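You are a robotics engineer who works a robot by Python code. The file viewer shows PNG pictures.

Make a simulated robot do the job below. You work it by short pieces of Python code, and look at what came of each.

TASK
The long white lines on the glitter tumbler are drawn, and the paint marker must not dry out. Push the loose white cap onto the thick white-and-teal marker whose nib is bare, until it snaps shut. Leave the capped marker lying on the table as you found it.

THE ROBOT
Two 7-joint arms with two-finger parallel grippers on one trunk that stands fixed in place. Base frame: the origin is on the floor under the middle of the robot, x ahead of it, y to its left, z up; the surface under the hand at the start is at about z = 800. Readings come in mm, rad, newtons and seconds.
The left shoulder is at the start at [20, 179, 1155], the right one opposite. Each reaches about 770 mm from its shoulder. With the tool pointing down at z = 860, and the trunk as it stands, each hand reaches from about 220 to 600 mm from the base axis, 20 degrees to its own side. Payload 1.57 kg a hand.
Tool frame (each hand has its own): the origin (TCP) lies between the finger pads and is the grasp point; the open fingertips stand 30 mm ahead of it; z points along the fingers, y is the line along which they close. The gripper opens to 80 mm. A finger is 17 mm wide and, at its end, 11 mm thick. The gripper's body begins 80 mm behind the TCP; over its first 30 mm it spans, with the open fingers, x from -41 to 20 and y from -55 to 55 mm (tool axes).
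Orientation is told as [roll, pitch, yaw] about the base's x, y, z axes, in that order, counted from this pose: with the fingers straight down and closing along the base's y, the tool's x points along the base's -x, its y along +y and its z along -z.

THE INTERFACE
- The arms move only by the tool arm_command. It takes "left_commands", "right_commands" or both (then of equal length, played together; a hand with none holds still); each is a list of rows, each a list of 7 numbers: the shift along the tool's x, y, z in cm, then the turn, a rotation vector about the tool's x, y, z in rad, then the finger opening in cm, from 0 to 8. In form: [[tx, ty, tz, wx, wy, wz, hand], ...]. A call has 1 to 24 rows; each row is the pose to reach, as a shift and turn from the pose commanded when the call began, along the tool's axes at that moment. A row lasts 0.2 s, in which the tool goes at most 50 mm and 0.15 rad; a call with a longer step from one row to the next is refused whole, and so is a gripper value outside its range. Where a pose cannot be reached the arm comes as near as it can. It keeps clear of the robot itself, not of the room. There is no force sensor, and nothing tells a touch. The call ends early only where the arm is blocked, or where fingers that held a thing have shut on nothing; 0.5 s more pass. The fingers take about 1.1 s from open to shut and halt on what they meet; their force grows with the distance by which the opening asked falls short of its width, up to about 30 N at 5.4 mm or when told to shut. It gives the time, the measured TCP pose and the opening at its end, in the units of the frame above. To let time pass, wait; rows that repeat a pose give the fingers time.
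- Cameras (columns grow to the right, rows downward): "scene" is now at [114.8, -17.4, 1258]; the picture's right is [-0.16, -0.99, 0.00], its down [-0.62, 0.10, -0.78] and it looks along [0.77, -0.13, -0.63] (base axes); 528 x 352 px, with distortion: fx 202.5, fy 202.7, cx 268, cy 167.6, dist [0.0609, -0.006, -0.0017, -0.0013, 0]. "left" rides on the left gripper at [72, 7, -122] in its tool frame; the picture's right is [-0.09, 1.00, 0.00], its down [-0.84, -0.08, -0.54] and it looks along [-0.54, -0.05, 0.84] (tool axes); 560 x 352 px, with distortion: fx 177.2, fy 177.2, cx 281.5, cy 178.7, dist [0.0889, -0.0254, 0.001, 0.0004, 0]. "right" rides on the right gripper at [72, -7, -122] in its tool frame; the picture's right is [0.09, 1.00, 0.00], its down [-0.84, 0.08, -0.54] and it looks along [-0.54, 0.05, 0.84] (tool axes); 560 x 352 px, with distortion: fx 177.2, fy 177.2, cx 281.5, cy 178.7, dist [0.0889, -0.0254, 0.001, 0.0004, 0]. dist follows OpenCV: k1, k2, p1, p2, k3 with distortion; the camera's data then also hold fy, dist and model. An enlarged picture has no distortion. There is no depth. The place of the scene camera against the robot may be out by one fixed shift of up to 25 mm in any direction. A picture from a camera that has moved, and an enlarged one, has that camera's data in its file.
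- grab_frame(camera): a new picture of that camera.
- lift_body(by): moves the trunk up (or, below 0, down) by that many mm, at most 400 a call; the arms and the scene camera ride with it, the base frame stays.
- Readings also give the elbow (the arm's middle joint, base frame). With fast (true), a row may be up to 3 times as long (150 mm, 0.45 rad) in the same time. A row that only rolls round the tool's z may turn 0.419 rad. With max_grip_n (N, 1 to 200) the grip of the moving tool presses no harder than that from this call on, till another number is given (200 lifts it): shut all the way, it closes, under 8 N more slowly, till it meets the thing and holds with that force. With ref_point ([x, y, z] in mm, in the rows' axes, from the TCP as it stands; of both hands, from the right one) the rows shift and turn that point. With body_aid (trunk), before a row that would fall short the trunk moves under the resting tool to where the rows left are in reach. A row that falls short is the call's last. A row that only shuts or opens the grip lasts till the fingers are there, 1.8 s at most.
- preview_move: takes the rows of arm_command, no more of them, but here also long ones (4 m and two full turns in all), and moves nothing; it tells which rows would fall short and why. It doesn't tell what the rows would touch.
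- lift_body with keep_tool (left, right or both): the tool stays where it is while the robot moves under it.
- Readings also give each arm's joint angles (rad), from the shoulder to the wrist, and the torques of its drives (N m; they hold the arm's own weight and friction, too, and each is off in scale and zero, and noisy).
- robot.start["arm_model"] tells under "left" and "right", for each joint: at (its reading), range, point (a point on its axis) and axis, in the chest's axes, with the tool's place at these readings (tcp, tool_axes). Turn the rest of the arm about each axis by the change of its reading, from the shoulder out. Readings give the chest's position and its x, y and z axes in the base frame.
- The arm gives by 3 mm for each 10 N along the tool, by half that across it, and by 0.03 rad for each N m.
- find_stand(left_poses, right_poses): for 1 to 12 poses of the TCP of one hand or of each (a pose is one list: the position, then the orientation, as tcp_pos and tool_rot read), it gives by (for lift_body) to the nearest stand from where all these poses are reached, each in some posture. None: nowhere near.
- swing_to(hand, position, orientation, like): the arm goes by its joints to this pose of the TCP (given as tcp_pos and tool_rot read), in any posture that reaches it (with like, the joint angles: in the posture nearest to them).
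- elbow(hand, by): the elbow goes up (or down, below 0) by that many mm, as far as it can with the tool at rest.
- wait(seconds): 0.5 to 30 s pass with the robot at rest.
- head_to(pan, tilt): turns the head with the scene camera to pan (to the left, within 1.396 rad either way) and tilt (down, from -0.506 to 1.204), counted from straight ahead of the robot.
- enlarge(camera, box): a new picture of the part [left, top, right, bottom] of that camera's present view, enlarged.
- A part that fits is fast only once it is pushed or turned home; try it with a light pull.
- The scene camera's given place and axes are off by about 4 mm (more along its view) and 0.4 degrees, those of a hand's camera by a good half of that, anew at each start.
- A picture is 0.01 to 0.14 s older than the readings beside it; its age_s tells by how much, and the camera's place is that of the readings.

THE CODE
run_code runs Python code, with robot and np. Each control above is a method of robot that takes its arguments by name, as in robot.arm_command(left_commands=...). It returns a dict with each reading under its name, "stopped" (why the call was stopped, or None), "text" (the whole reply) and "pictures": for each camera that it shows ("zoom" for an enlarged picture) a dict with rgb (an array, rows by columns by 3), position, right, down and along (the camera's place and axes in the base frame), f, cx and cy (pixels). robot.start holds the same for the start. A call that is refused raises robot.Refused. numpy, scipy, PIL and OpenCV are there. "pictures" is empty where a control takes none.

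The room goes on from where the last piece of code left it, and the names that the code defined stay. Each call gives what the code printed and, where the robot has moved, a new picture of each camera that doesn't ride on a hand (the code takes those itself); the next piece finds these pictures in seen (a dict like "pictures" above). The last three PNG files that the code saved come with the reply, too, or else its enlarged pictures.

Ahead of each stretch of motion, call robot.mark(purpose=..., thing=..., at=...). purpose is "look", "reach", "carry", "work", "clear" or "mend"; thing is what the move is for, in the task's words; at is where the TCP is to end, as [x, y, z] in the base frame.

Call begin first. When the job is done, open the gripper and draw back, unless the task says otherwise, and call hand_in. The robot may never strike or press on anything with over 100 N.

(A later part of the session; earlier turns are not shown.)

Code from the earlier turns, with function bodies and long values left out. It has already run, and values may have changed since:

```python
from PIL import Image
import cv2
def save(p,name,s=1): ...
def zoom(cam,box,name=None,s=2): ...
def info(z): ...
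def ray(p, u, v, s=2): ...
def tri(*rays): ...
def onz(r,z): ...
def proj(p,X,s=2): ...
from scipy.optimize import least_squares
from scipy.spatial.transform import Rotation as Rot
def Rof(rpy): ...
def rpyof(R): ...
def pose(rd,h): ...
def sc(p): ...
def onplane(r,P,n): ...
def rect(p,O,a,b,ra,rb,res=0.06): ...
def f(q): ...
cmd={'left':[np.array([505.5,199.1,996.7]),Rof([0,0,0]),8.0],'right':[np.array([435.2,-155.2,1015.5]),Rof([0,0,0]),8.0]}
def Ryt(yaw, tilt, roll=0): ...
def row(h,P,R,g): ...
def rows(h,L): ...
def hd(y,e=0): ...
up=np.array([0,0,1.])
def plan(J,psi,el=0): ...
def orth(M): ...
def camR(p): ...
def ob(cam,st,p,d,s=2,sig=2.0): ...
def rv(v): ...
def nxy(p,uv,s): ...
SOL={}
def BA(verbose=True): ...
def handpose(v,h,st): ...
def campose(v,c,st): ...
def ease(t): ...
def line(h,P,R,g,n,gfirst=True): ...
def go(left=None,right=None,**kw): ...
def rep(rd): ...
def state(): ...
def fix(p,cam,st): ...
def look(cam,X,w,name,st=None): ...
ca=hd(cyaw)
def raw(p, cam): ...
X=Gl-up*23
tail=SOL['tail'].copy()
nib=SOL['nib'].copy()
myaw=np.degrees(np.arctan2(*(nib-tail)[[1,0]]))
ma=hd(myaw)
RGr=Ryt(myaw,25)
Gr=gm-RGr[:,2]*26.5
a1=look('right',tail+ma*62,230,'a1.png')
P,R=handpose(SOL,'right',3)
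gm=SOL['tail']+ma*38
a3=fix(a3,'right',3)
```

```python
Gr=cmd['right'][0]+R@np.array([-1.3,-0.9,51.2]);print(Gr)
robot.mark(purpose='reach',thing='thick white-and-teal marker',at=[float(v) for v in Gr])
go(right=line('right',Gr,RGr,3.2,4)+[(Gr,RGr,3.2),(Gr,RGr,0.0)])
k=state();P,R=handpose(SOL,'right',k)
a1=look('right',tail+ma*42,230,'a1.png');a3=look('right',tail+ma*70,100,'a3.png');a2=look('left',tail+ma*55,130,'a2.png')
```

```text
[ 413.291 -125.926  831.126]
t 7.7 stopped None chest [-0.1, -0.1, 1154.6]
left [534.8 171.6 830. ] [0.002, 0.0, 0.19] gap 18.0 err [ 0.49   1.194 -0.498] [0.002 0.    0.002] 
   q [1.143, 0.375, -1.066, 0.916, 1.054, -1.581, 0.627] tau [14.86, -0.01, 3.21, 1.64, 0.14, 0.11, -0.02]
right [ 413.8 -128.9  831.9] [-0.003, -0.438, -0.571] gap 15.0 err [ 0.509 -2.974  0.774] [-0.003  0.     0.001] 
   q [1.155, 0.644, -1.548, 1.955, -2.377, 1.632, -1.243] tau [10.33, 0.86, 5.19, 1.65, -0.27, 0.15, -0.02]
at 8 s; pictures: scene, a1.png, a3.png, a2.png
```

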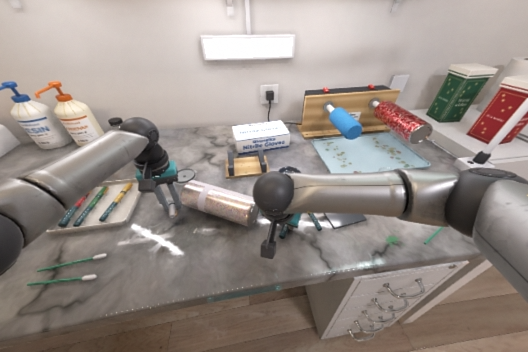

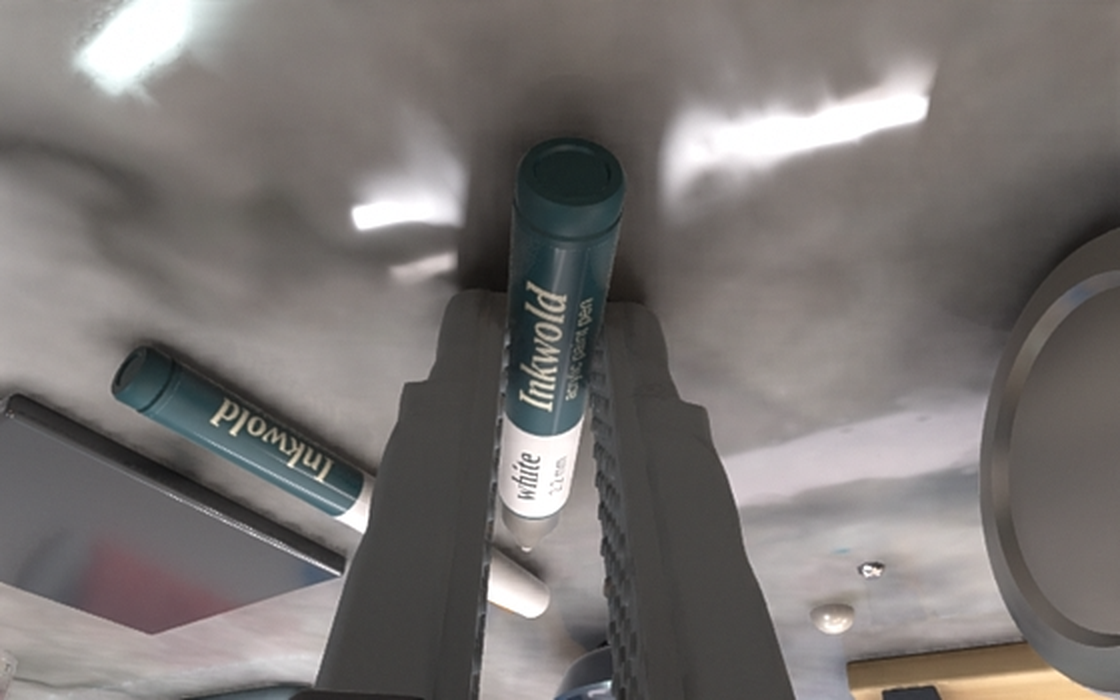

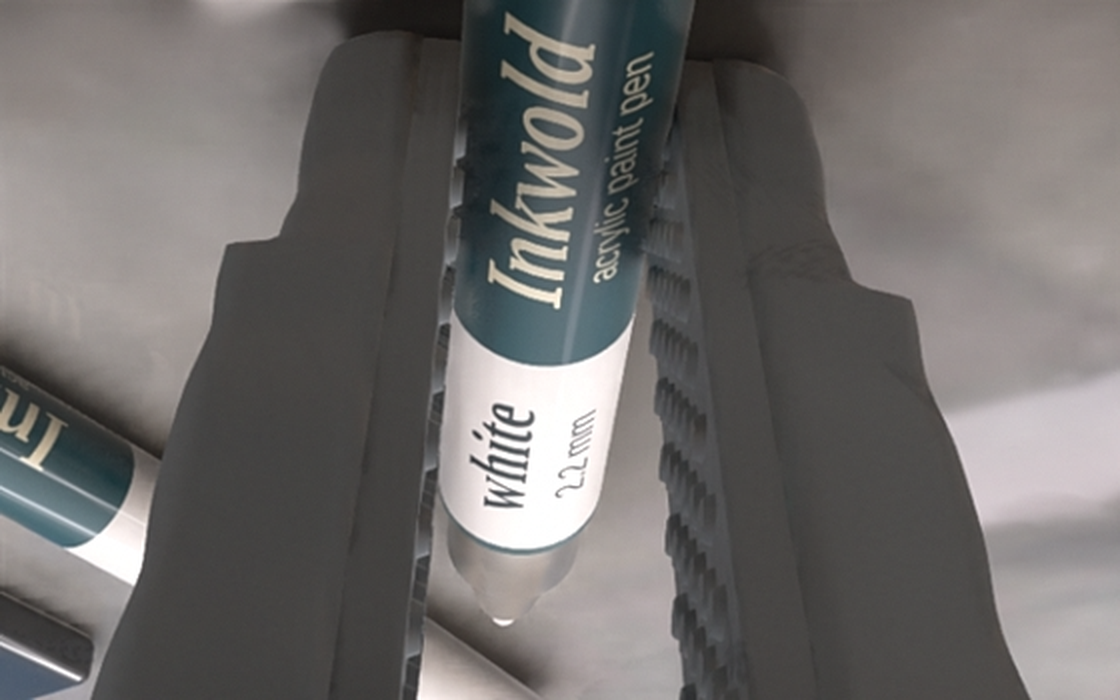

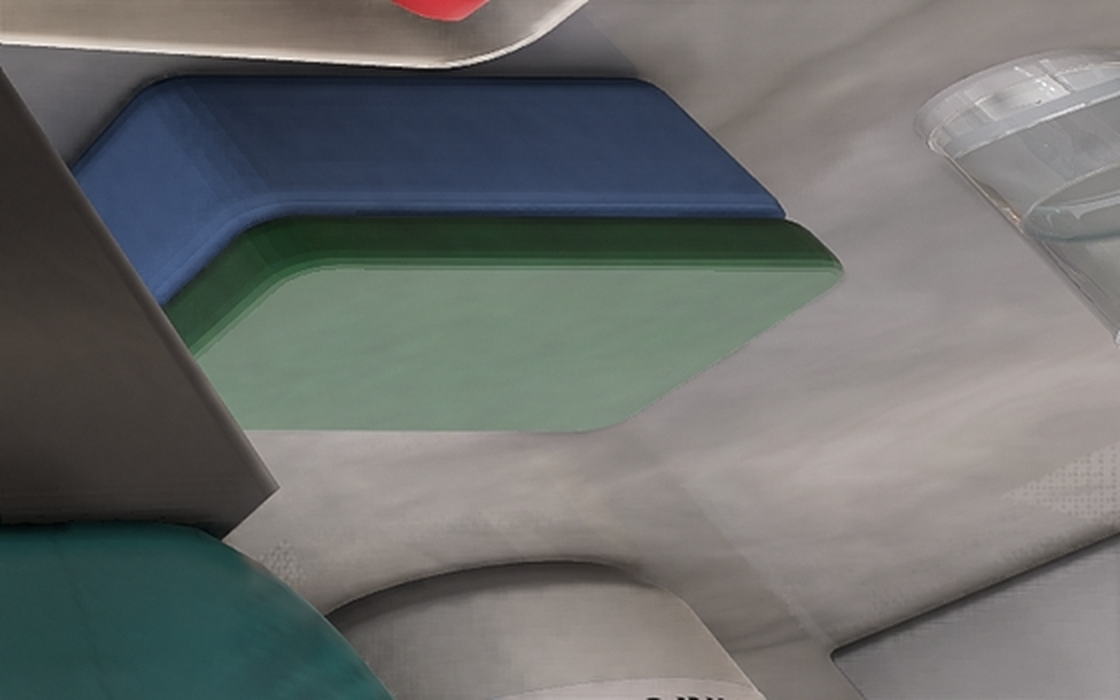

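```python
Pg,Rg=handpose(SOL,'right',4);Gr0=Gr.copy()
print('tail',Rg.T@(onplane(ray(a1,572,171),Pg,Rg[:,1])-Pg),Rg.T@(onz(ray(a1,572,171),808.1)-Pg),'nib',Rg.T@(onz(ray(a3,504,622),808.2)-Pg))
tail_t=Rg.T@(onz(ray(a1,572,171),808.1)-Pg);ax_t=Rg.T@ma;ax_t[1]=0;ax_t/=np.linalg.norm(ax_t);tail_t[1]=0
sh_t=tail_t+ax_t*94.8;mouth_t=np.array([-7.9,0.7,23.0])
psi=50;J=np.array([420,15,920.]);a=hd(psi)
RR=Ryt(psi,25);RL=Ryt(psi-180,0)
PR=J-RR@sh_t;PL=J+a*38-RL@mouth_t
def trap(t,r=0.2):
    t=np.clip(t,0,1);v=1/(1-r)
    return v*t*t/(2*r) if t<r else (1-v*(1-t)**2/(2*r) if t>1-r else v*(t-r/2))
def arc(h,P,R,g,n,zr,xr,rr):
    P0,Ra,_=cmd[h];w=Rot.from_matrix(R@Ra.T).as_rotvec();L=[]
    for i in range(1,n+1):
        f=lambda q,r:trap((i-q[0])/(q[1]-q[0]),r)
        X=P0+(P-P0)*f(xr,.3);X[2]=P0[2]+(P[2]-P0[2])*f(zr,.3)
        L.append((X,rv(w*f(rr,.11))@Ra,g))
    return L
LL=arc('left',PL,RL,0,22,(0,5),(4,22),(3,22));LR=arc('right',PR,RR,0,22,(0,5),(4,20),(4,19))
print(PR,PL)
pv=robot.preview_move(left_commands=rows('left',LL+[(PL-a*52,RL,0)]),right_commands=rows('right',LR+[LR[-1]]))['text'];print(pv)
for l,r_ in zip(LL,LR): print(l[0]+l[1]@mouth_t,r_[0]+r_[1]@(tail_t+ax_t*125))
if 'every row is in reach' in pv:
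    robot.mark(purpose='carry',thing='loose white cap and the marker, to face each other',at=[float(v) for v in PL])
    go(left=LL,right=LR)
    k=state()
    a1=look('scene',J+a*30,80,'a1.png');a2=look('left',J+a*35,170,'a2.png');a3=look('right',J+a*35,70,'a3.png')
```

```text
tail [35.136 -0.    14.769] [36.587 -0.274  9.146] nib [-77.097   0.791  62.276]
[377.894 -35.18  943.911] [448.968  50.611 943.   ]
every row is in reach
[541.94  172.571 818.212] [ 493.679 -177.861  817.907]
[541.94  172.571 847.677] [ 493.679 -177.861  847.445]
[541.94  172.571 879.821] [ 493.679 -177.861  879.669]
[542.01  172.304 909.285] [ 493.679 -177.861  909.208]
[541.539 170.612 920.   ] [ 495.012 -174.35   919.949]
[539.732 166.824 920.   ] [ 498.305 -163.86   919.949]
[536.504 161.275 920.   ] [ 500.62  -150.063  919.949]
[531.857 153.991 920.   ] [ 501.217 -134.207  919.949]
[525.795 144.995 920.   ] [ 500.076 -116.441  919.949]
[518.554 134.627 920.   ] [497.611 -97.998 919.949]
[511.074 124.211 920.   ] [494.024 -79.542 919.949]
[503.469 113.906 920.   ] [489.319 -61.192 919.949]
[495.758 103.731 920.   ] [483.516 -43.069 919.949]
[487.96   93.699 920.   ] [476.645 -25.291 919.949]
[480.097  83.82  920.   ] [468.749  -7.971 919.949]
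[472.192  74.103 920.   ] [460.095   8.243 919.949]
[464.368  64.693 920.   ] [451.185  22.136 919.949]
[457.579  56.894 920.   ] [443.102  32.7   919.949]
[452.074  51.02  920.   ] [439.741  37.291 919.949]
[447.879  47.064 920.   ] [439.412  38.135 919.949]
[445.282  44.836 920.   ] [439.412  38.135 919.949]
[444.426  44.11  920.   ] [439.412  38.135 919.949]
t 12.6 stopped None chest [-0.1, -0.1, 1154.6]
left [448.7  49.1 943.4] [0.002, -0.003, -2.266] gap 15.8 err [-0.268 -1.511  0.4  ] [-0.004  0.     0.003] 
   q [1.367, 0.401, -1.278, 1.51, 1.367, -1.766, -1.208] tau [13.56, -0.34, 5.25, 0.13, 0.11, 0.14, -0.1]
right [378.7 -35.8 943.1] [-0.001, -0.433, 0.874] gap 15.0 err [ 0.806 -0.62  -0.811] [-0.003  0.001  0.001] 
   q [1.415, 0.773, -1.477, 2.176, -1.894, 1.246, -2.59] tau [9.9, 0.65, 5.44, 0.49, -0.11, -0.27, 0.02]
at 13 s; pictures: scene, a1.png, a2.png, a3.png
```

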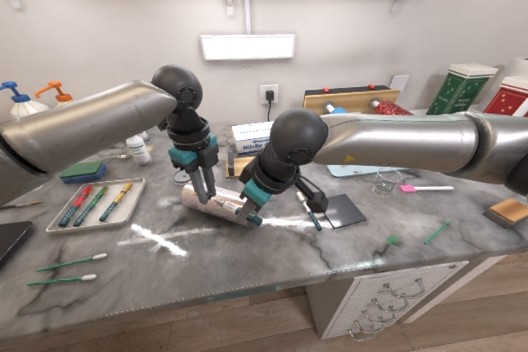

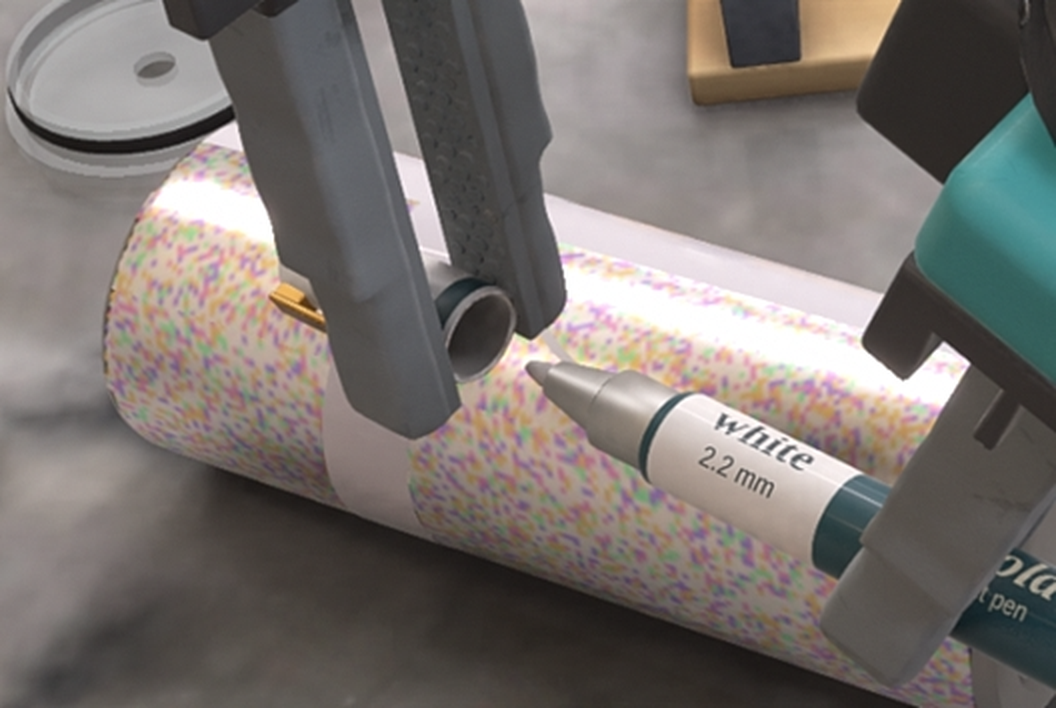

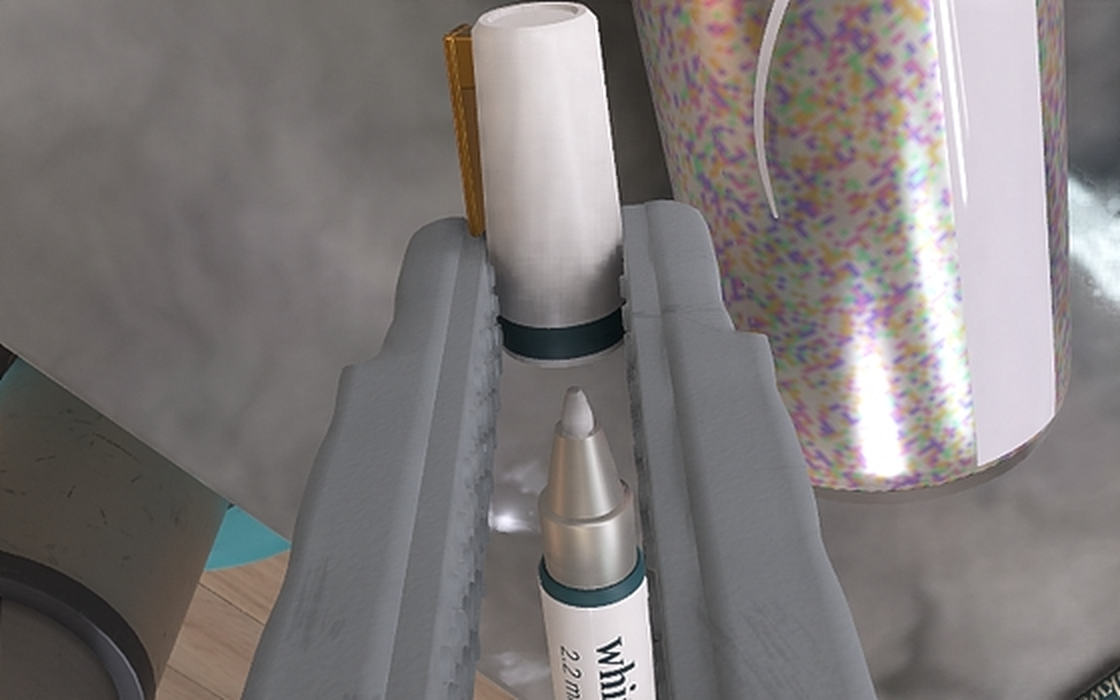

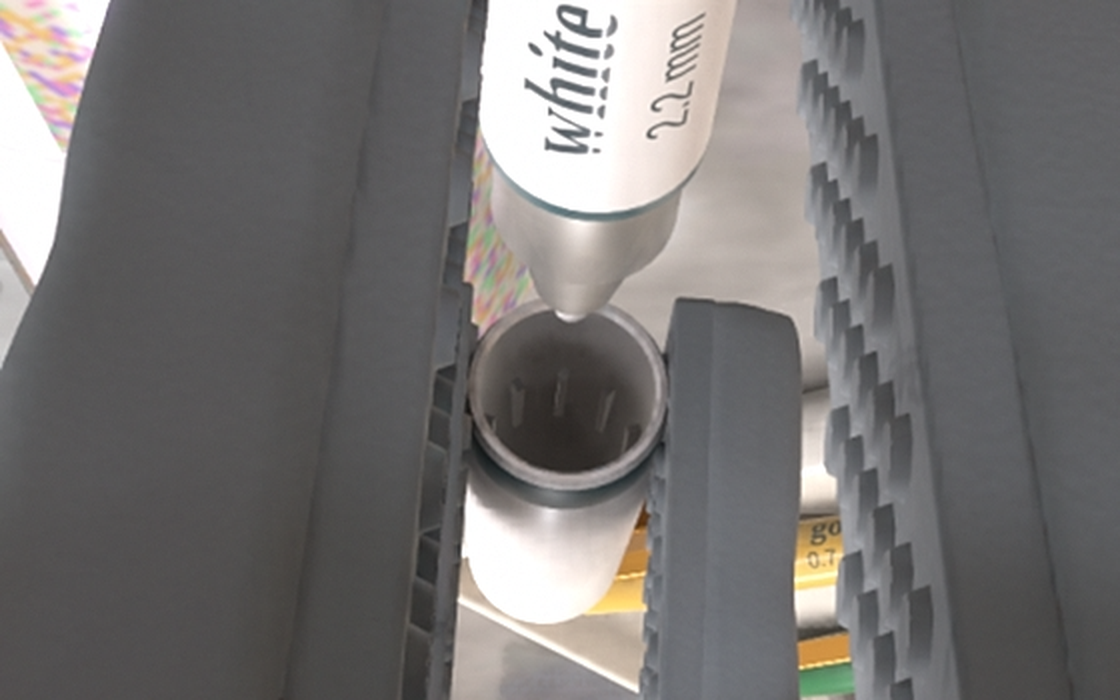

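```python
c1=look('scene',J+a*22,48,'c1.png');c2=look('left',J+a*22,100,'c2.png');c3=look('left',J+a*60,110,'c3.png')
```

```text
at 13 s; pictures: c1.png, c2.png, c3.png
```

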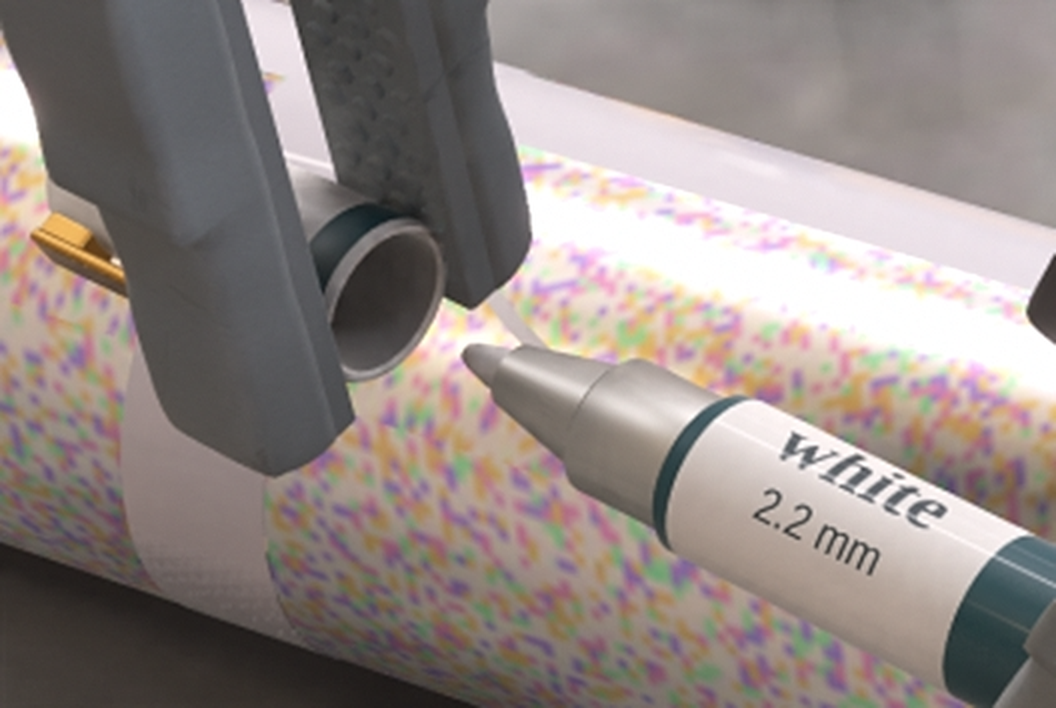

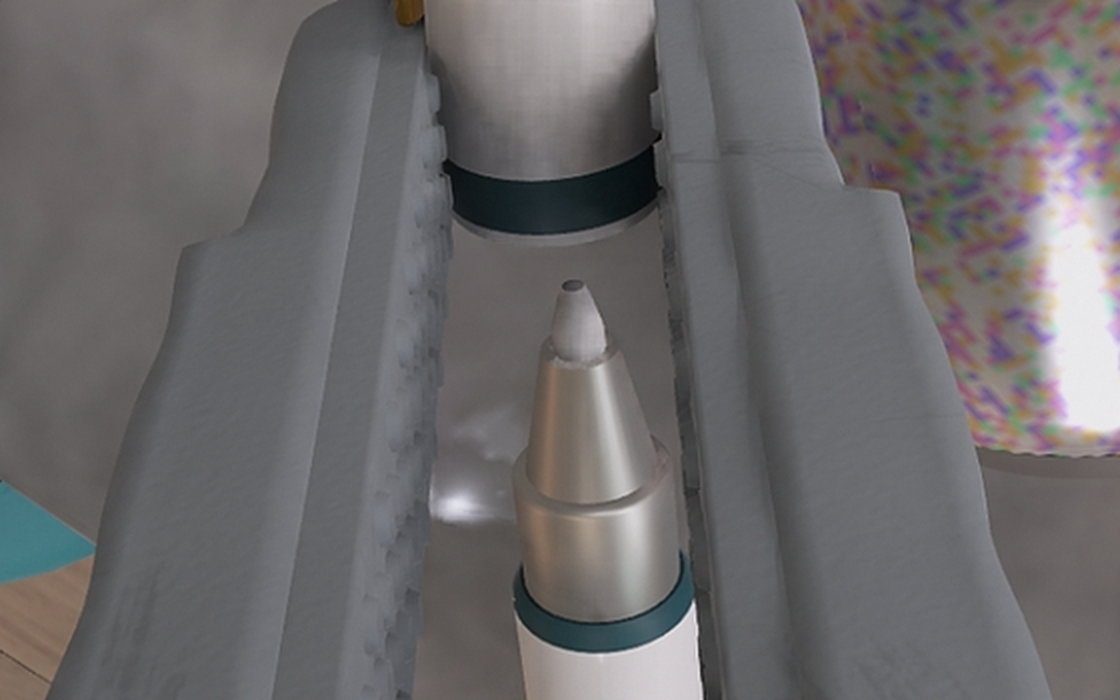

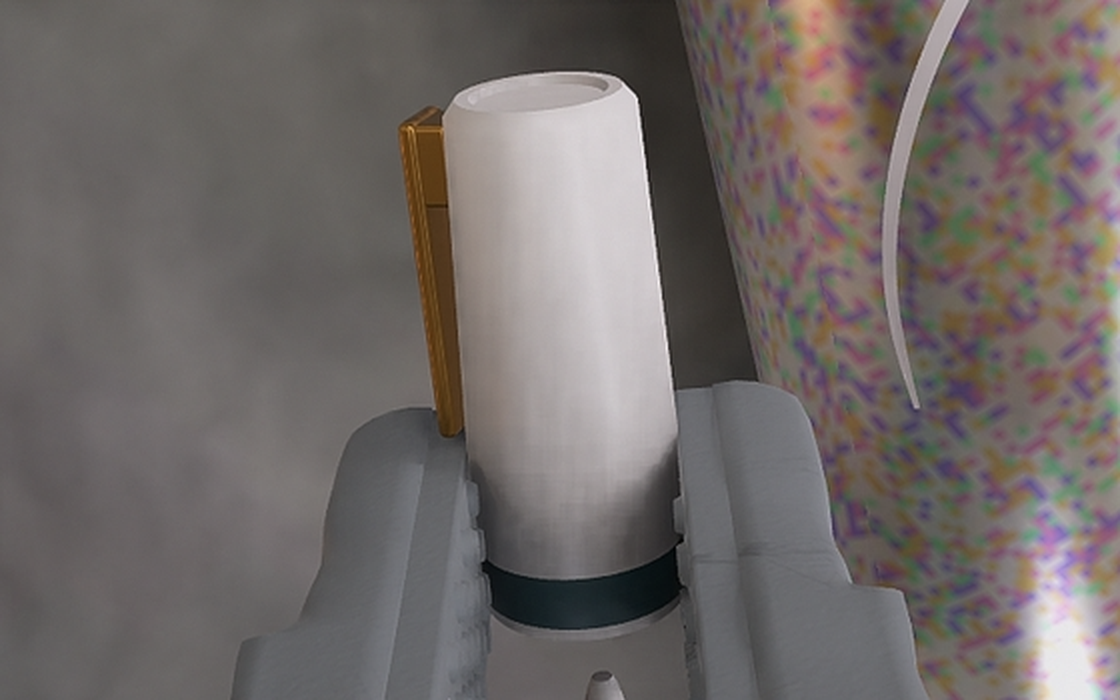

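```python
c4=look('scene',J-a*60,70,'c4.png');c5=look('right',J-a*85,100,'c5.png');c6=look('right',J+a*38,54,'c6.png')
```

```text
at 13 s; pictures: c4.png, c5.png, c6.png
```

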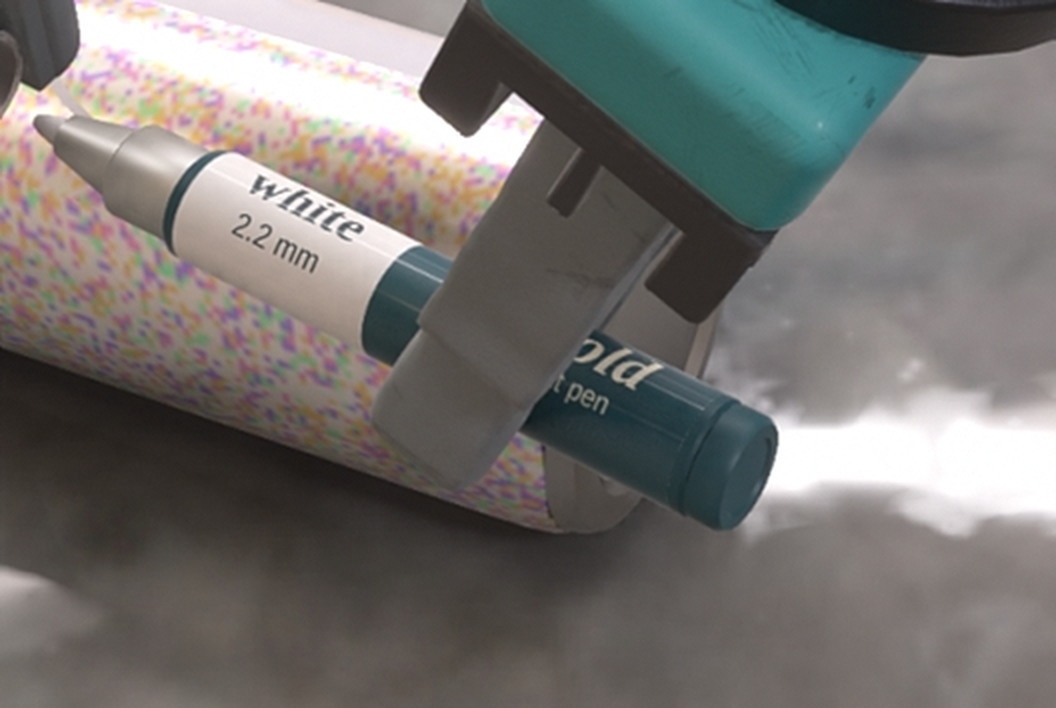

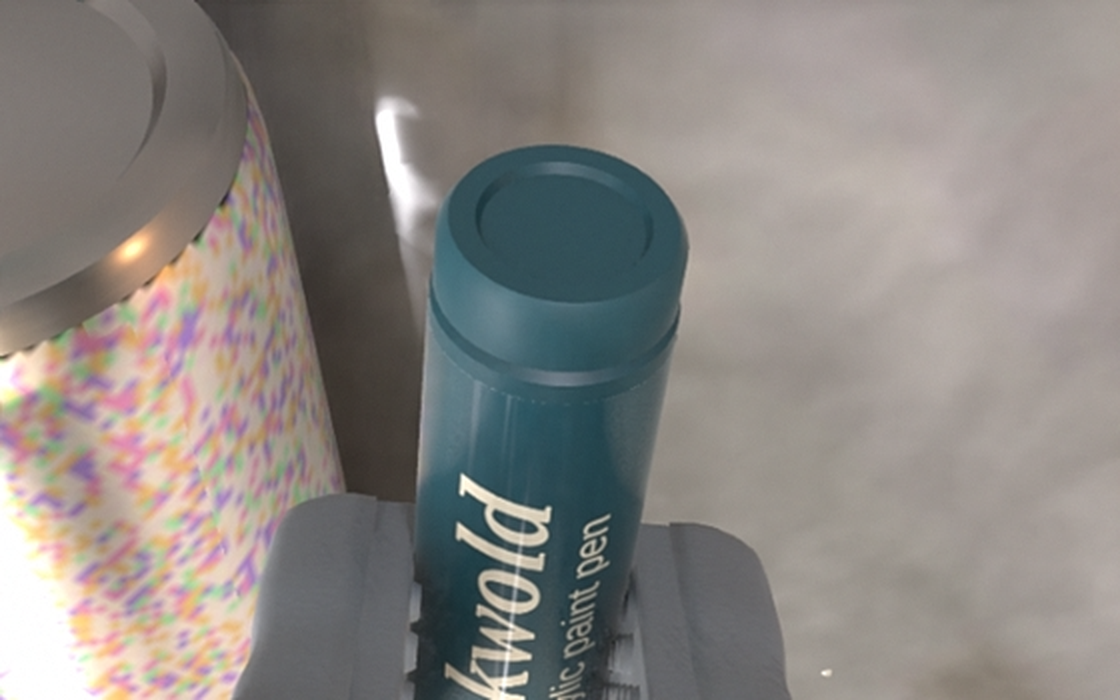

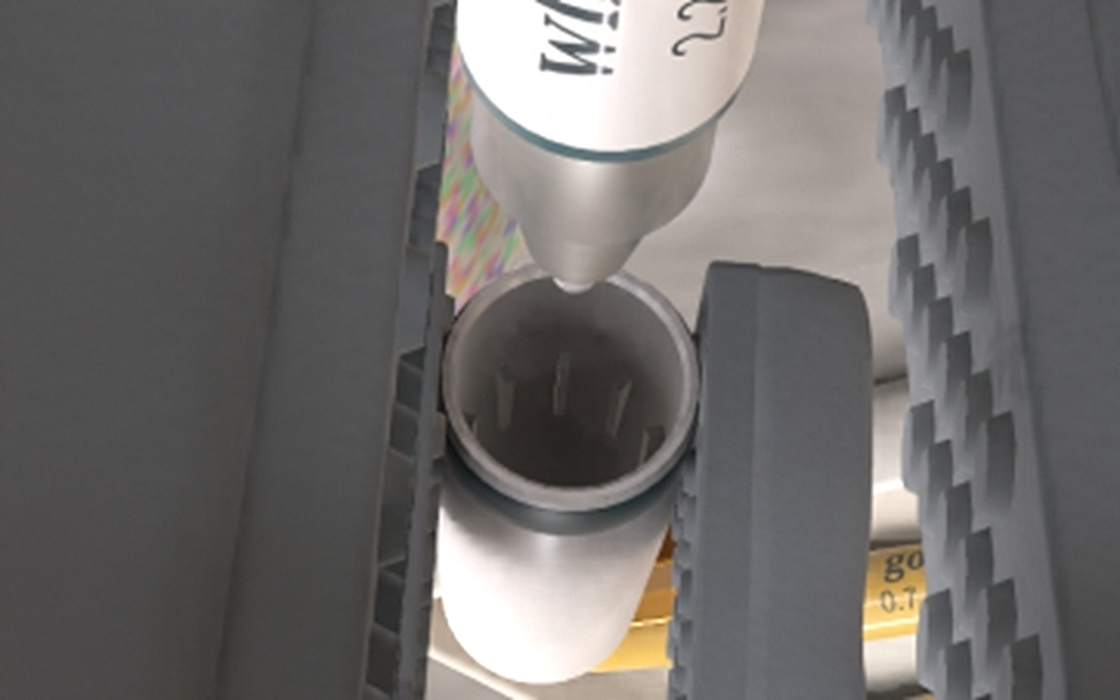

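```python
lat=np.cross(up,a)
def circ(C,n,r,N=720):
    t=np.cross(up,n);t/=np.linalg.norm(t);b=np.cross(n,t);an=np.linspace(0,2*np.pi,N)
    return C+r*(np.outer(np.cos(an),t)+np.outer(np.sin(an),b))
def sdist(uv,poly):
    out=[]
    for q in uv:
        i=np.argmin(((poly[:-1]-q)**2).sum(1));t=poly[i+1]-poly[i];t/=np.linalg.norm(t);d=q-poly[i];out.append(t[0]*d[1]-t[1]*d[0])
    return np.array(out)
E=[('scene',c1,'mo',[(412,219),(438,240),(446,275),(432,322),(400,362),(357,382)]),
('scene',c1,'mi',[(410,229),(434,255),(430,305),(398,352),(360,371),(332,320),(347,275),(378,239)]),
('scene',c1,'bf',[(310,245),(335,218),(370,203)]),
('scene',c1,'bn',[(326,287),(348,249),(380,224)]),
('scene',c1,'rw',[(754,398),(720,412),(690,450),(671,495),(668,530),(673,551)]),
('scene',c1,'wt',[(1030,535),(995,555),(965,595),(947,645),(946,685)]),
('scene',c1,'nib',[(464,352)]),('scene',c4,'tail',[(748,473)]),
('left',c2,'nib',[(573,286)]),('left',c2,'rw',[(515,600),(540,637),(570,649),(605,652),(645,645),(680,622),(694,595)]),
('left',c2,'bf',[(447,161),(490,176),(540,180),(600,171),(650,146)]),('left',c2,'bn',[(455,211),(490,229),(545,235),(600,226),(650,198)]),
('left',c3,'ce',[(538,92)]),('left',c3,'cr',[(443,112),(638,97)]),
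('right',c6,'mo',[(444,380),(470,303),(520,268),(640,280),(685,333),(699,385)]),
('right',c6,'mi',[(458,385),(480,320),(530,283),(620,287),(668,335),(683,385),(660,445),(610,480),(570,487),(520,475),(475,435)]),
('right',c6,'bf',[(490,510),(530,529),(570,534),(620,522)]),
('right',c6,'cr',[(470,648),(505,674),(545,682),(590,671),(620,645)]),
('right',c6,'rw',[(470,78),(510,120),(560,146),(610,153),(660,144),(700,124),(735,92)]),('right',c5,'tail',[(565,219)])]
sh0=np.array([8.85,7.4,1.2,5.4,42.4,7.35,8.15,30.4,65.5,124.8]);shs=np.array([.15,.3,.3,.3,.3,.15,.15,.6,.8,.5])
def model(x):
    M=J+x[0]*a+x[1]*lat+x[2]*up;dm=hd(psi+x[3],x[4]);N_=J+x[5]*a+x[6]*lat+x[7]*up;dn=hd(psi+x[8],x[9])
    rc,ri,bn,bf,Lc,re,rb,rw,wt,Lm=x[10:20]
    return {'mo':(M+dm*.4,dm,rc-.1),'mi':(M,dm,ri),'bn':(M+dm*bn,dm,rc),'bf':(M+dm*bf,dm,rc),'ce':(M+dm*Lc,),'cr':(M+dm*(Lc-1.2),dm,re),
    'nib':(N_,),'rw':(N_-dn*rw,dn,rb),'wt':(N_-dn*wt,dn,rb),'tail':(N_-dn*Lm,)}
CI={'scene':20,'left':23,'right':26}
def shifted(p,cam,x):
    q=dict(p);q['position']=p['position']+x[CI[cam]:CI[cam]+3];return q
def fitE(E,x0,sig):
    def F(x):
        m=model(x);o=[]
        for cam,p,k,uv in E:
            q=shifted(p,cam,x);uv=np.array(uv,float)
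            o.append((proj(q,m[k][0])[0]-uv[0])/2 if len(m[k])==1 else sdist(uv,proj(q,circ(*m[k])))/2)
        o.append((x-x0)/sig);return np.concatenate(o)
    r=least_squares(F,x0,diff_step=None);x=r.x;C=np.linalg.inv(r.jac.T@r.jac)
    print('cap',x[:5],'marker',x[5:10],'\nshape',x[10:20],'cams',x[20:],'rms',r.fun[:-29].std(),'max',abs(r.fun).max())
    m=model(x);M=m['mi'][0];N_=m['nib'][0];dn=m['rw'][1];off=M-N_;s=off@dn;off=off-s*dn
    print('mouth ahead of nib',s,'to ring/white',s+x[17],'off lat',off@lat,'up',off@up,'dyaw',x[3]-x[8],'del',x[4]-x[9],'sd',np.sqrt(np.diag(C))[[3,4,8,9]],np.sqrt(C[2,2]+C[7,7]-2*C[2,7]))
    return x
x0=np.r_[38,0,0,0,0,30,0,0,0,0,sh0,np.zeros(9)];sig=np.r_[[20]*10,shs,[1.0]*9]
xs=fitE(E,x0,sig)
def overlay(p,cam,x,name):
    im=cv2.resize(p['rgb'],None,fx=2,fy=2,interpolation=cv2.INTER_CUBIC);q=shifted(p,cam,x)
    for k,v in model(x).items():
        if len(v)==1: cv2.circle(im,tuple(int(round(t)) for t in proj(q,v[0])[0]),3,(255,0,0),1)
        else: cv2.polylines(im,[(proj(q,circ(*v,100))*16).astype(np.int32)],True,(255,0,0),1,cv2.LINE_AA,4)
    Image.fromarray(im).save(name)
overlay(c1,'scene',xs,'o1.png');overlay(c2,'left',xs,'o2.png');overlay(c6,'right',xs,'o3.png')
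m=model(xs);P,R=handpose(SOL,'left',5);print('cap in tool',R.T@(m['mi'][0]-P-xs[23:26]),R.T@m['mi'][1])
P,R=handpose(SOL,'right',5);print('marker in tool',R.T@(m['tail'][0]-P-xs[26:29]),R.T@m['rw'][1],tail_t,ax_t)
```

```text
cap [38.91   0.349  1.31   0.305 -3.007] marker [28.831 -0.216 -0.756  0.335 -0.168] 
shape [  8.61    7.315   1.003   5.415  41.959   7.477   8.328  33.042  66.812 124.385] cams [ 0.256 -0.956 -0.447  0.216  0.976  0.498 -0.471 -0.02  -0.052] rms 0.7709120826246948 max 4.4034017521702165
mouth ahead of nib 10.076270327446958 to ring/white 43.118311378749084 off lat 0.5060547509434624 up 2.0952590336633734 dyaw -0.030431490771151704 del -2.8384651563625867 sd [0.146 0.268 0.077 0.213] 0.16633602619819277
cap in tool [-6.479 -0.018 22.607] [ 0.999 -0.002  0.049]
marker in tool [36.858 -0.226  8.783] [-0.906  0.005  0.422] [36.587  0.     9.146] [-0.906  0.     0.424]
at 13 s; pictures: o1.png, o2.png, o3.png
```

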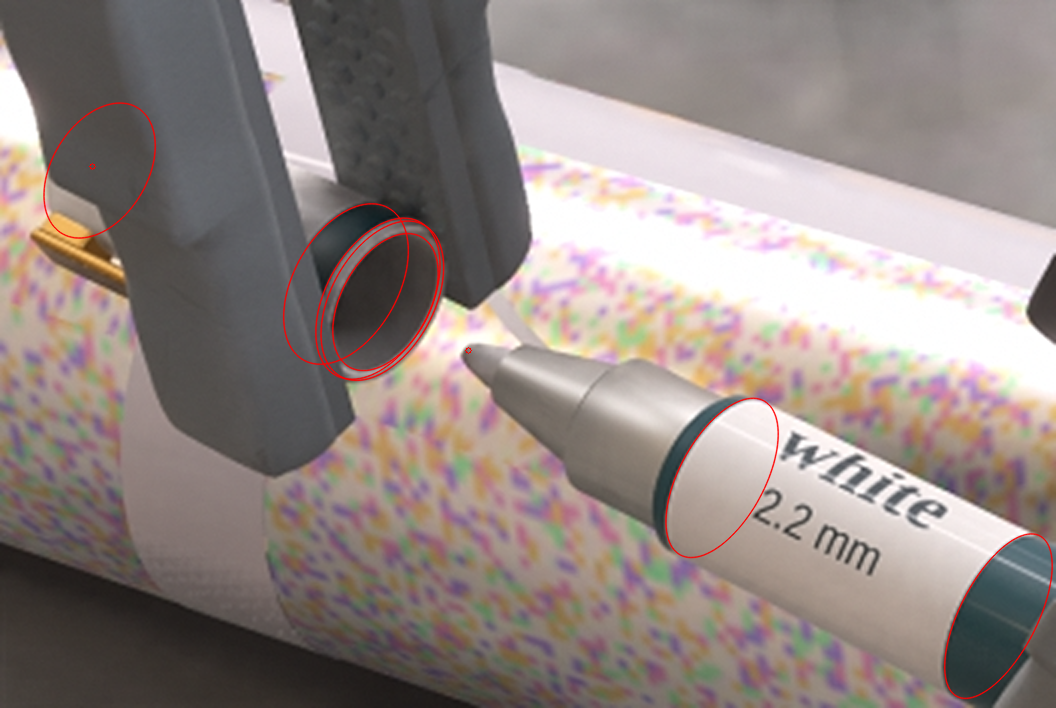

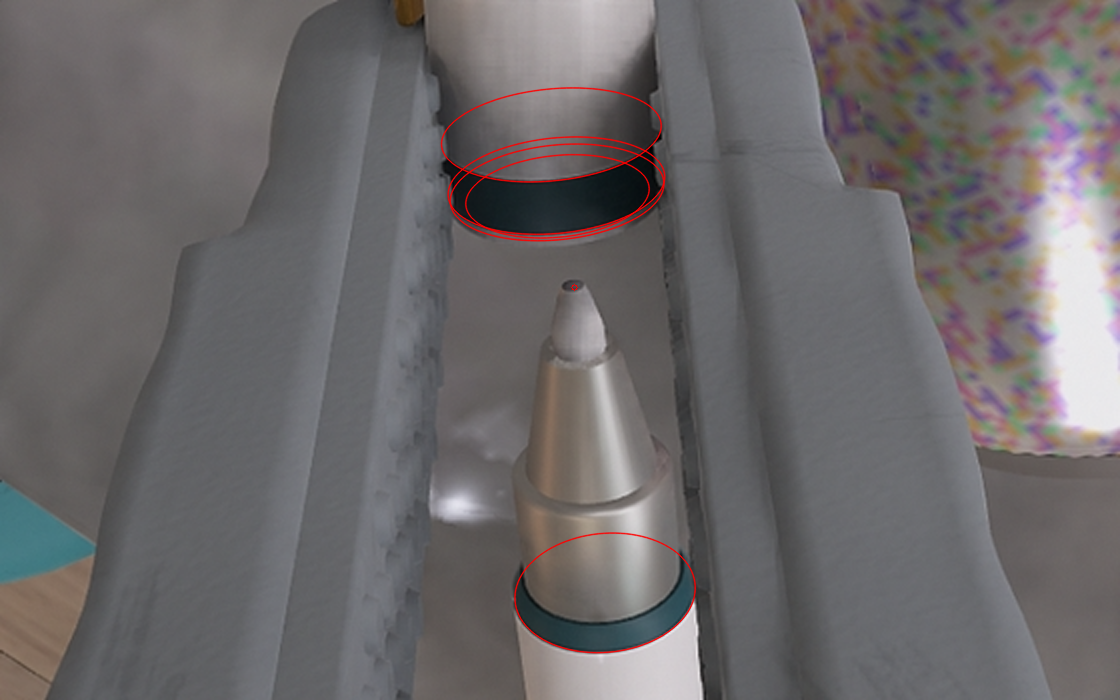

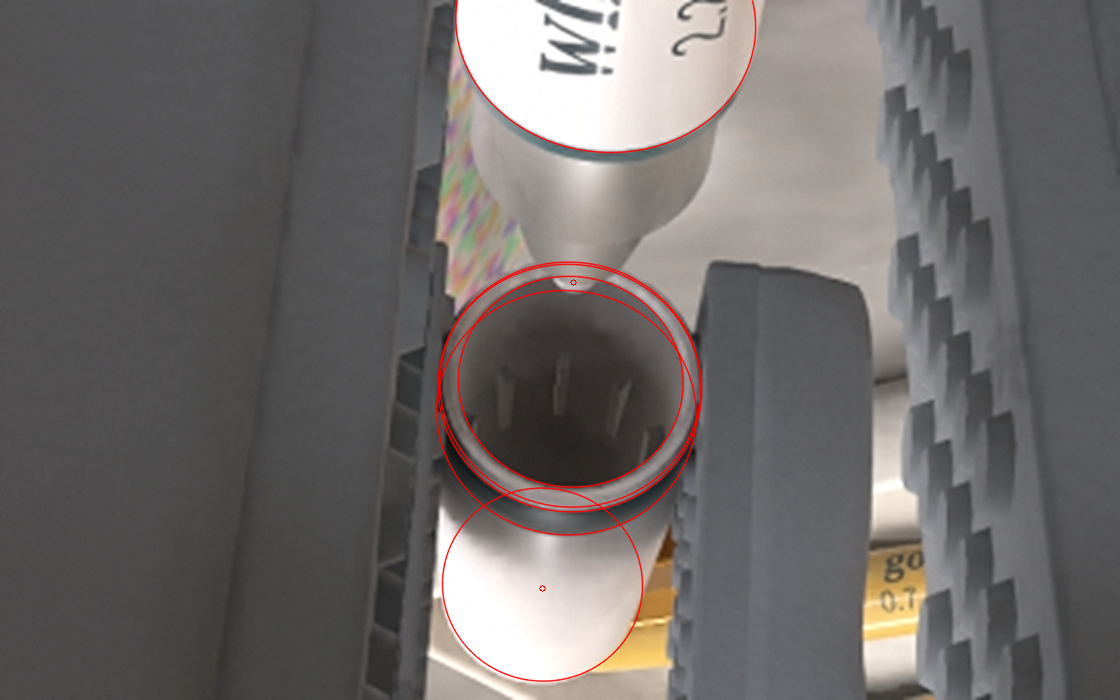

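```python
x0[17]=33.3;x0[18]=67;x0[10]=8.7;sig[17]=1.5;sig[18]=1.5
xs=fitE(E,x0,sig);m=model(xs)
def fitring(obs,s0,r0):
    F=lambda q:np.concatenate([sdist(np.array(uv,float),proj(shifted(p,cam,xs),circ(m['nib'][0]-m['rw'][1]*q[0],m['rw'][1],q[1]))) for cam,p,uv in obs])
    r=least_squares(F,[s0,r0]);return r.x,r.fun.std()
print('collar front',fitring([('left',c2,[(514,485),(560,514),(600,516),(650,500),(675,465)]),('scene',c1,[(637,359),(567,475)])],20,7))
print('shoulder',fitring([('left',c2,[(525,590),(560,615),(600,622),(650,612),(680,580)]),('scene',c1,[(720,399),(680,432),(656,485),(654,525)])],31,7))
```

```text
cap [38.881  0.308  1.092  0.306 -3.11 ] marker [28.999 -0.263 -0.962  0.323 -0.197] 
shape [  8.601   7.312   1.004   5.43   42.094   7.498   8.348  33.352  67.13  124.635] cams [ 0.031 -1.067 -0.416  0.421  1.123  0.696 -0.452 -0.056 -0.279] rms 0.7479098637120245 max 2.2725661492503617
mouth ahead of nib 9.878144120909033 to ring/white 43.23039837002751 off lat 0.5151584719488334 up 2.08771080102635 dyaw -0.01704382694908191 del -2.9133077361667303 sd [0.146 0.267 0.077 0.213] 0.16735497560685889
collar front (array([19.144,  7.024]), np.float64(1.891445434337144))
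shoulder (array([30.758,  7.359]), np.float64(1.2728711260110088))
at 13 s; pictures: none, as the robot has not moved
```

```python
def correct(x,adv,gain=1.0):
    m=model(x);M=m['mi'][0];dm=m['mi'][1];N_=m['nib'][0];dn=m['rw'][1]
    off=M-N_;off=off-(off@dn)*dn;dR=rv(np.cross(dm,dn)*gain)
    P0,Ra,_=cmd['left'];return M-off*gain-dn*adv+dR@(P0-M),dR@Ra,dn
P1,R1,dn=correct(xs,8)
L=line('left',P1,R1,0,2)+[(P1-dn*d,R1,0) for d in(6,12,16,17.5)]
robot.mark(purpose='work',thing='white cap onto the marker',at=[float(v) for v in L[-1][0]])
go(left=L)
k=state()
d1=look('scene',J+a*8,48,'d1.png');d2=look('left',J+a*15,110,'d2.png');d3=look('right',J+a*14,58,'d3.png')
```

```text
t 14.2 stopped None chest [-0.1, -0.1, 1154.6]
left [432.8  29.6 942. ] [0.001, 0.049, -2.268] gap 15.8 err [ 0.439 -0.188  0.672] [-0.002  0.     0.001] 
   q [1.367, 0.358, -1.302, 1.576, 1.33, -1.787, -1.105] tau [13.33, -1.33, 5.08, 0.49, 0.05, 0.07, -0.07]
right [378.7 -35.9 943.1] [-0.001, -0.434, 0.874] gap 15.0 err [ 0.806 -0.72  -0.811] [-0.002  0.001  0.001] 
   q [1.415, 0.773, -1.477, 2.176, -1.894, 1.246, -2.59] tau [10.23, 0.52, 5.09, 0.8, -0.17, -0.31, 0.0]
at 14 s; pictures: scene, d1.png, d2.png, d3.png
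```

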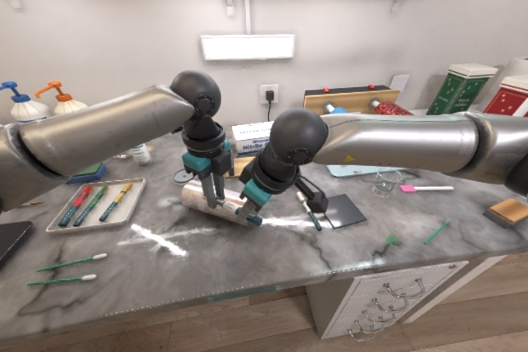

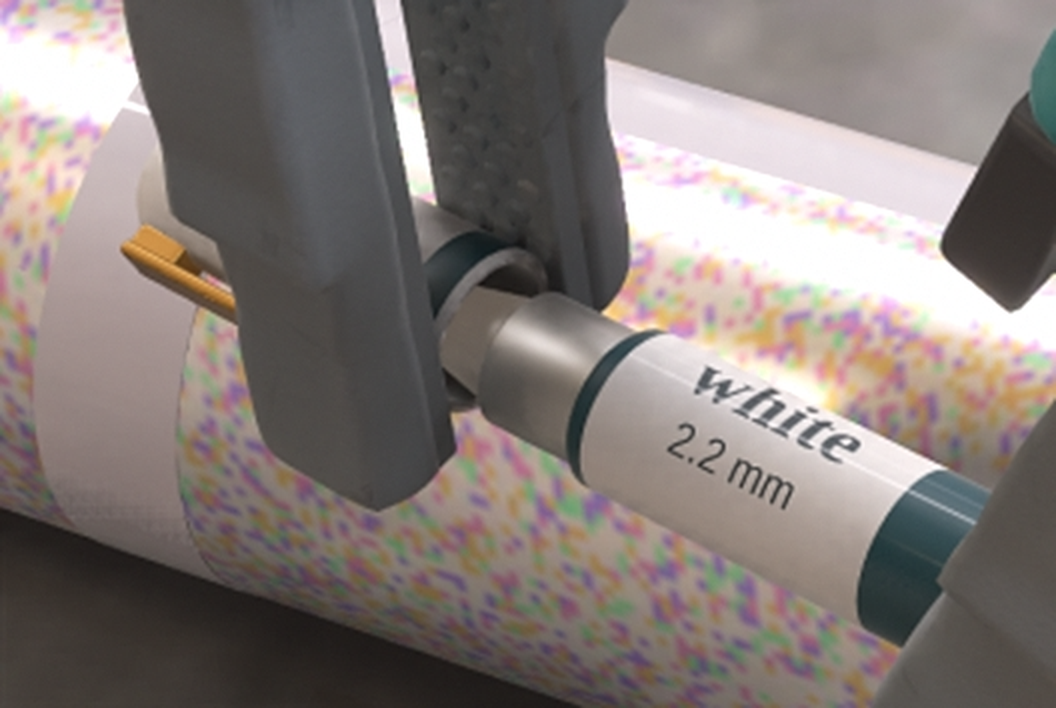

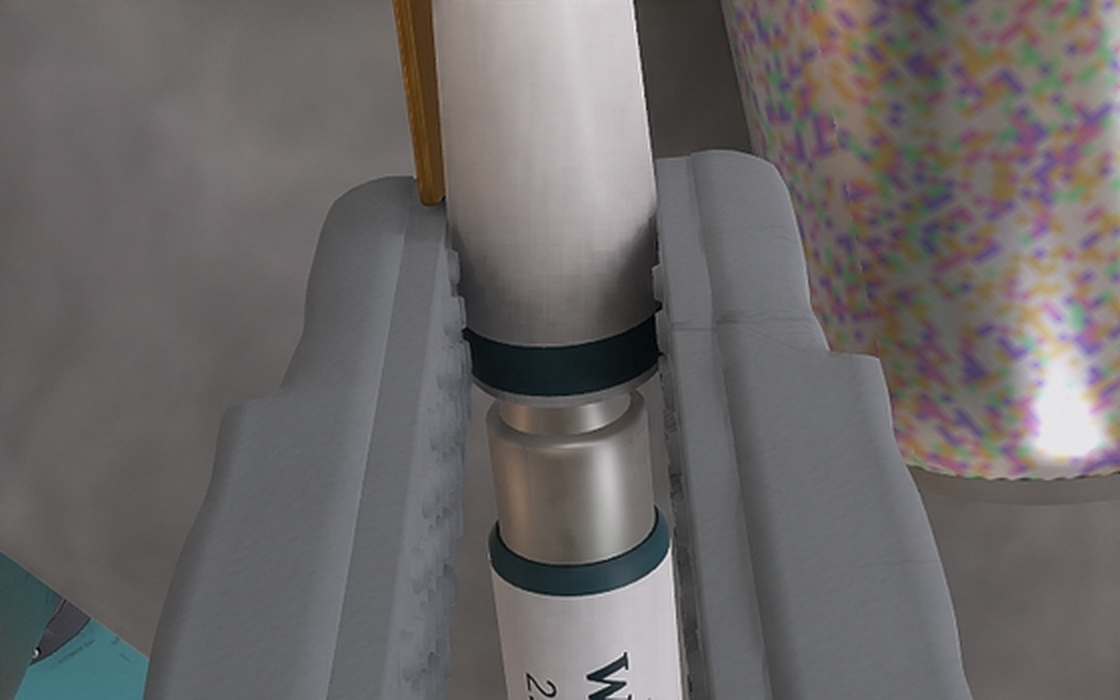

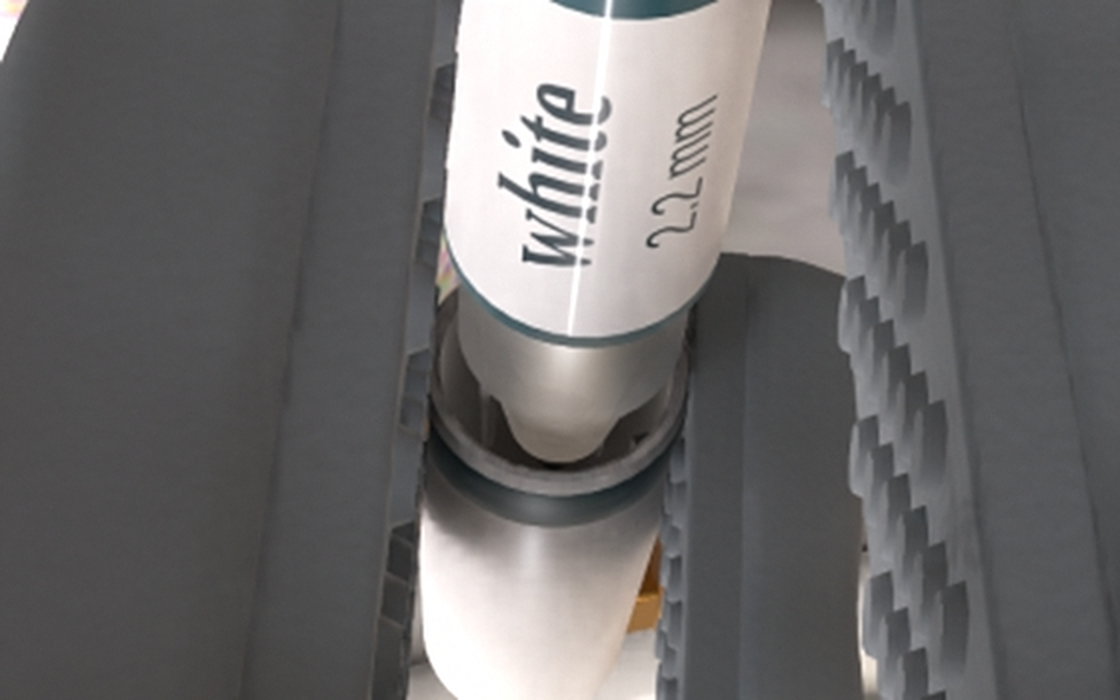

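```python
E2=[('scene',d1,'mi',[(515,261),(533,280),(480,272),(450,308),(438,345)]),
('scene',d1,'bf',[(421,266),(445,242),(478,231)]),
('scene',d1,'bn',[(433,316),(455,280),(487,254)]),
('scene',d1,'mo',[(520,249),(542,266),(458,412)]),
('scene',d1,'rw',[(667,332),(633,346),(603,384),(584,429),(581,464),(586,485)]),
('scene',d1,'wt',[(943,469),(908,489),(878,529),(860,579),(859,619)]),
('left',d2,'rw',[(490,555),(515,582),(545,593),(580,595),(620,588),(652,570),(668,545)]),
('left',d2,'bf',[(466,328),(505,343),(550,347),(600,340),(650,317)]),('left',d2,'bn',[(474,376),(505,391),(555,396),(605,388),(650,364)]),
('right',d3,'mi',[(441,385),(462,432),(505,463),(555,474),(605,464),(650,430),(675,380)]),
('right',d3,'bf',[(470,497),(515,520),(560,526),(610,514)]),
('right',d3,'rw',[(455,265),(490,307),(535,331),(580,338),(630,332),(670,314),(705,283)])]
x1=xs.copy();x1[0]-=25.5;x1[1:5]=x1[6:10]
sig2=np.r_[[5,5,5,.3,.3],[.3,.3,.3,.1,.1],[.05]*10,[.7]*9]
x2=fitE(E2,x1,sig2)
overlay(d1,'scene',x2,'o1.png');overlay(d2,'left',x2,'o2.png');overlay(d3,'right',x2,'o3.png')
```

```text
cap [14.924 -0.695 -0.599  0.342 -0.43 ] marker [28.954 -0.162 -0.943  0.296 -0.181] 
shape [  8.592   7.399   0.993   5.398  42.094   7.498   8.353  33.352  67.131 124.635] cams [ 0.135 -0.937 -0.736  1.095  0.705  0.962 -0.679  0.051 -0.335] rms 0.7380911367293205 max 1.9400553087528494
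mouth ahead of nib -14.033234425079126 to ring/white 19.319108092280477 off lat -0.46000963767561137 up 0.3001807956816704 dyaw 0.04622960987179553 del -0.24880279592767346 sd [0.271 0.284 0.094 0.097] 0.12322147406391909
at 14 s; pictures: o1.png, o2.png, o3.png
```

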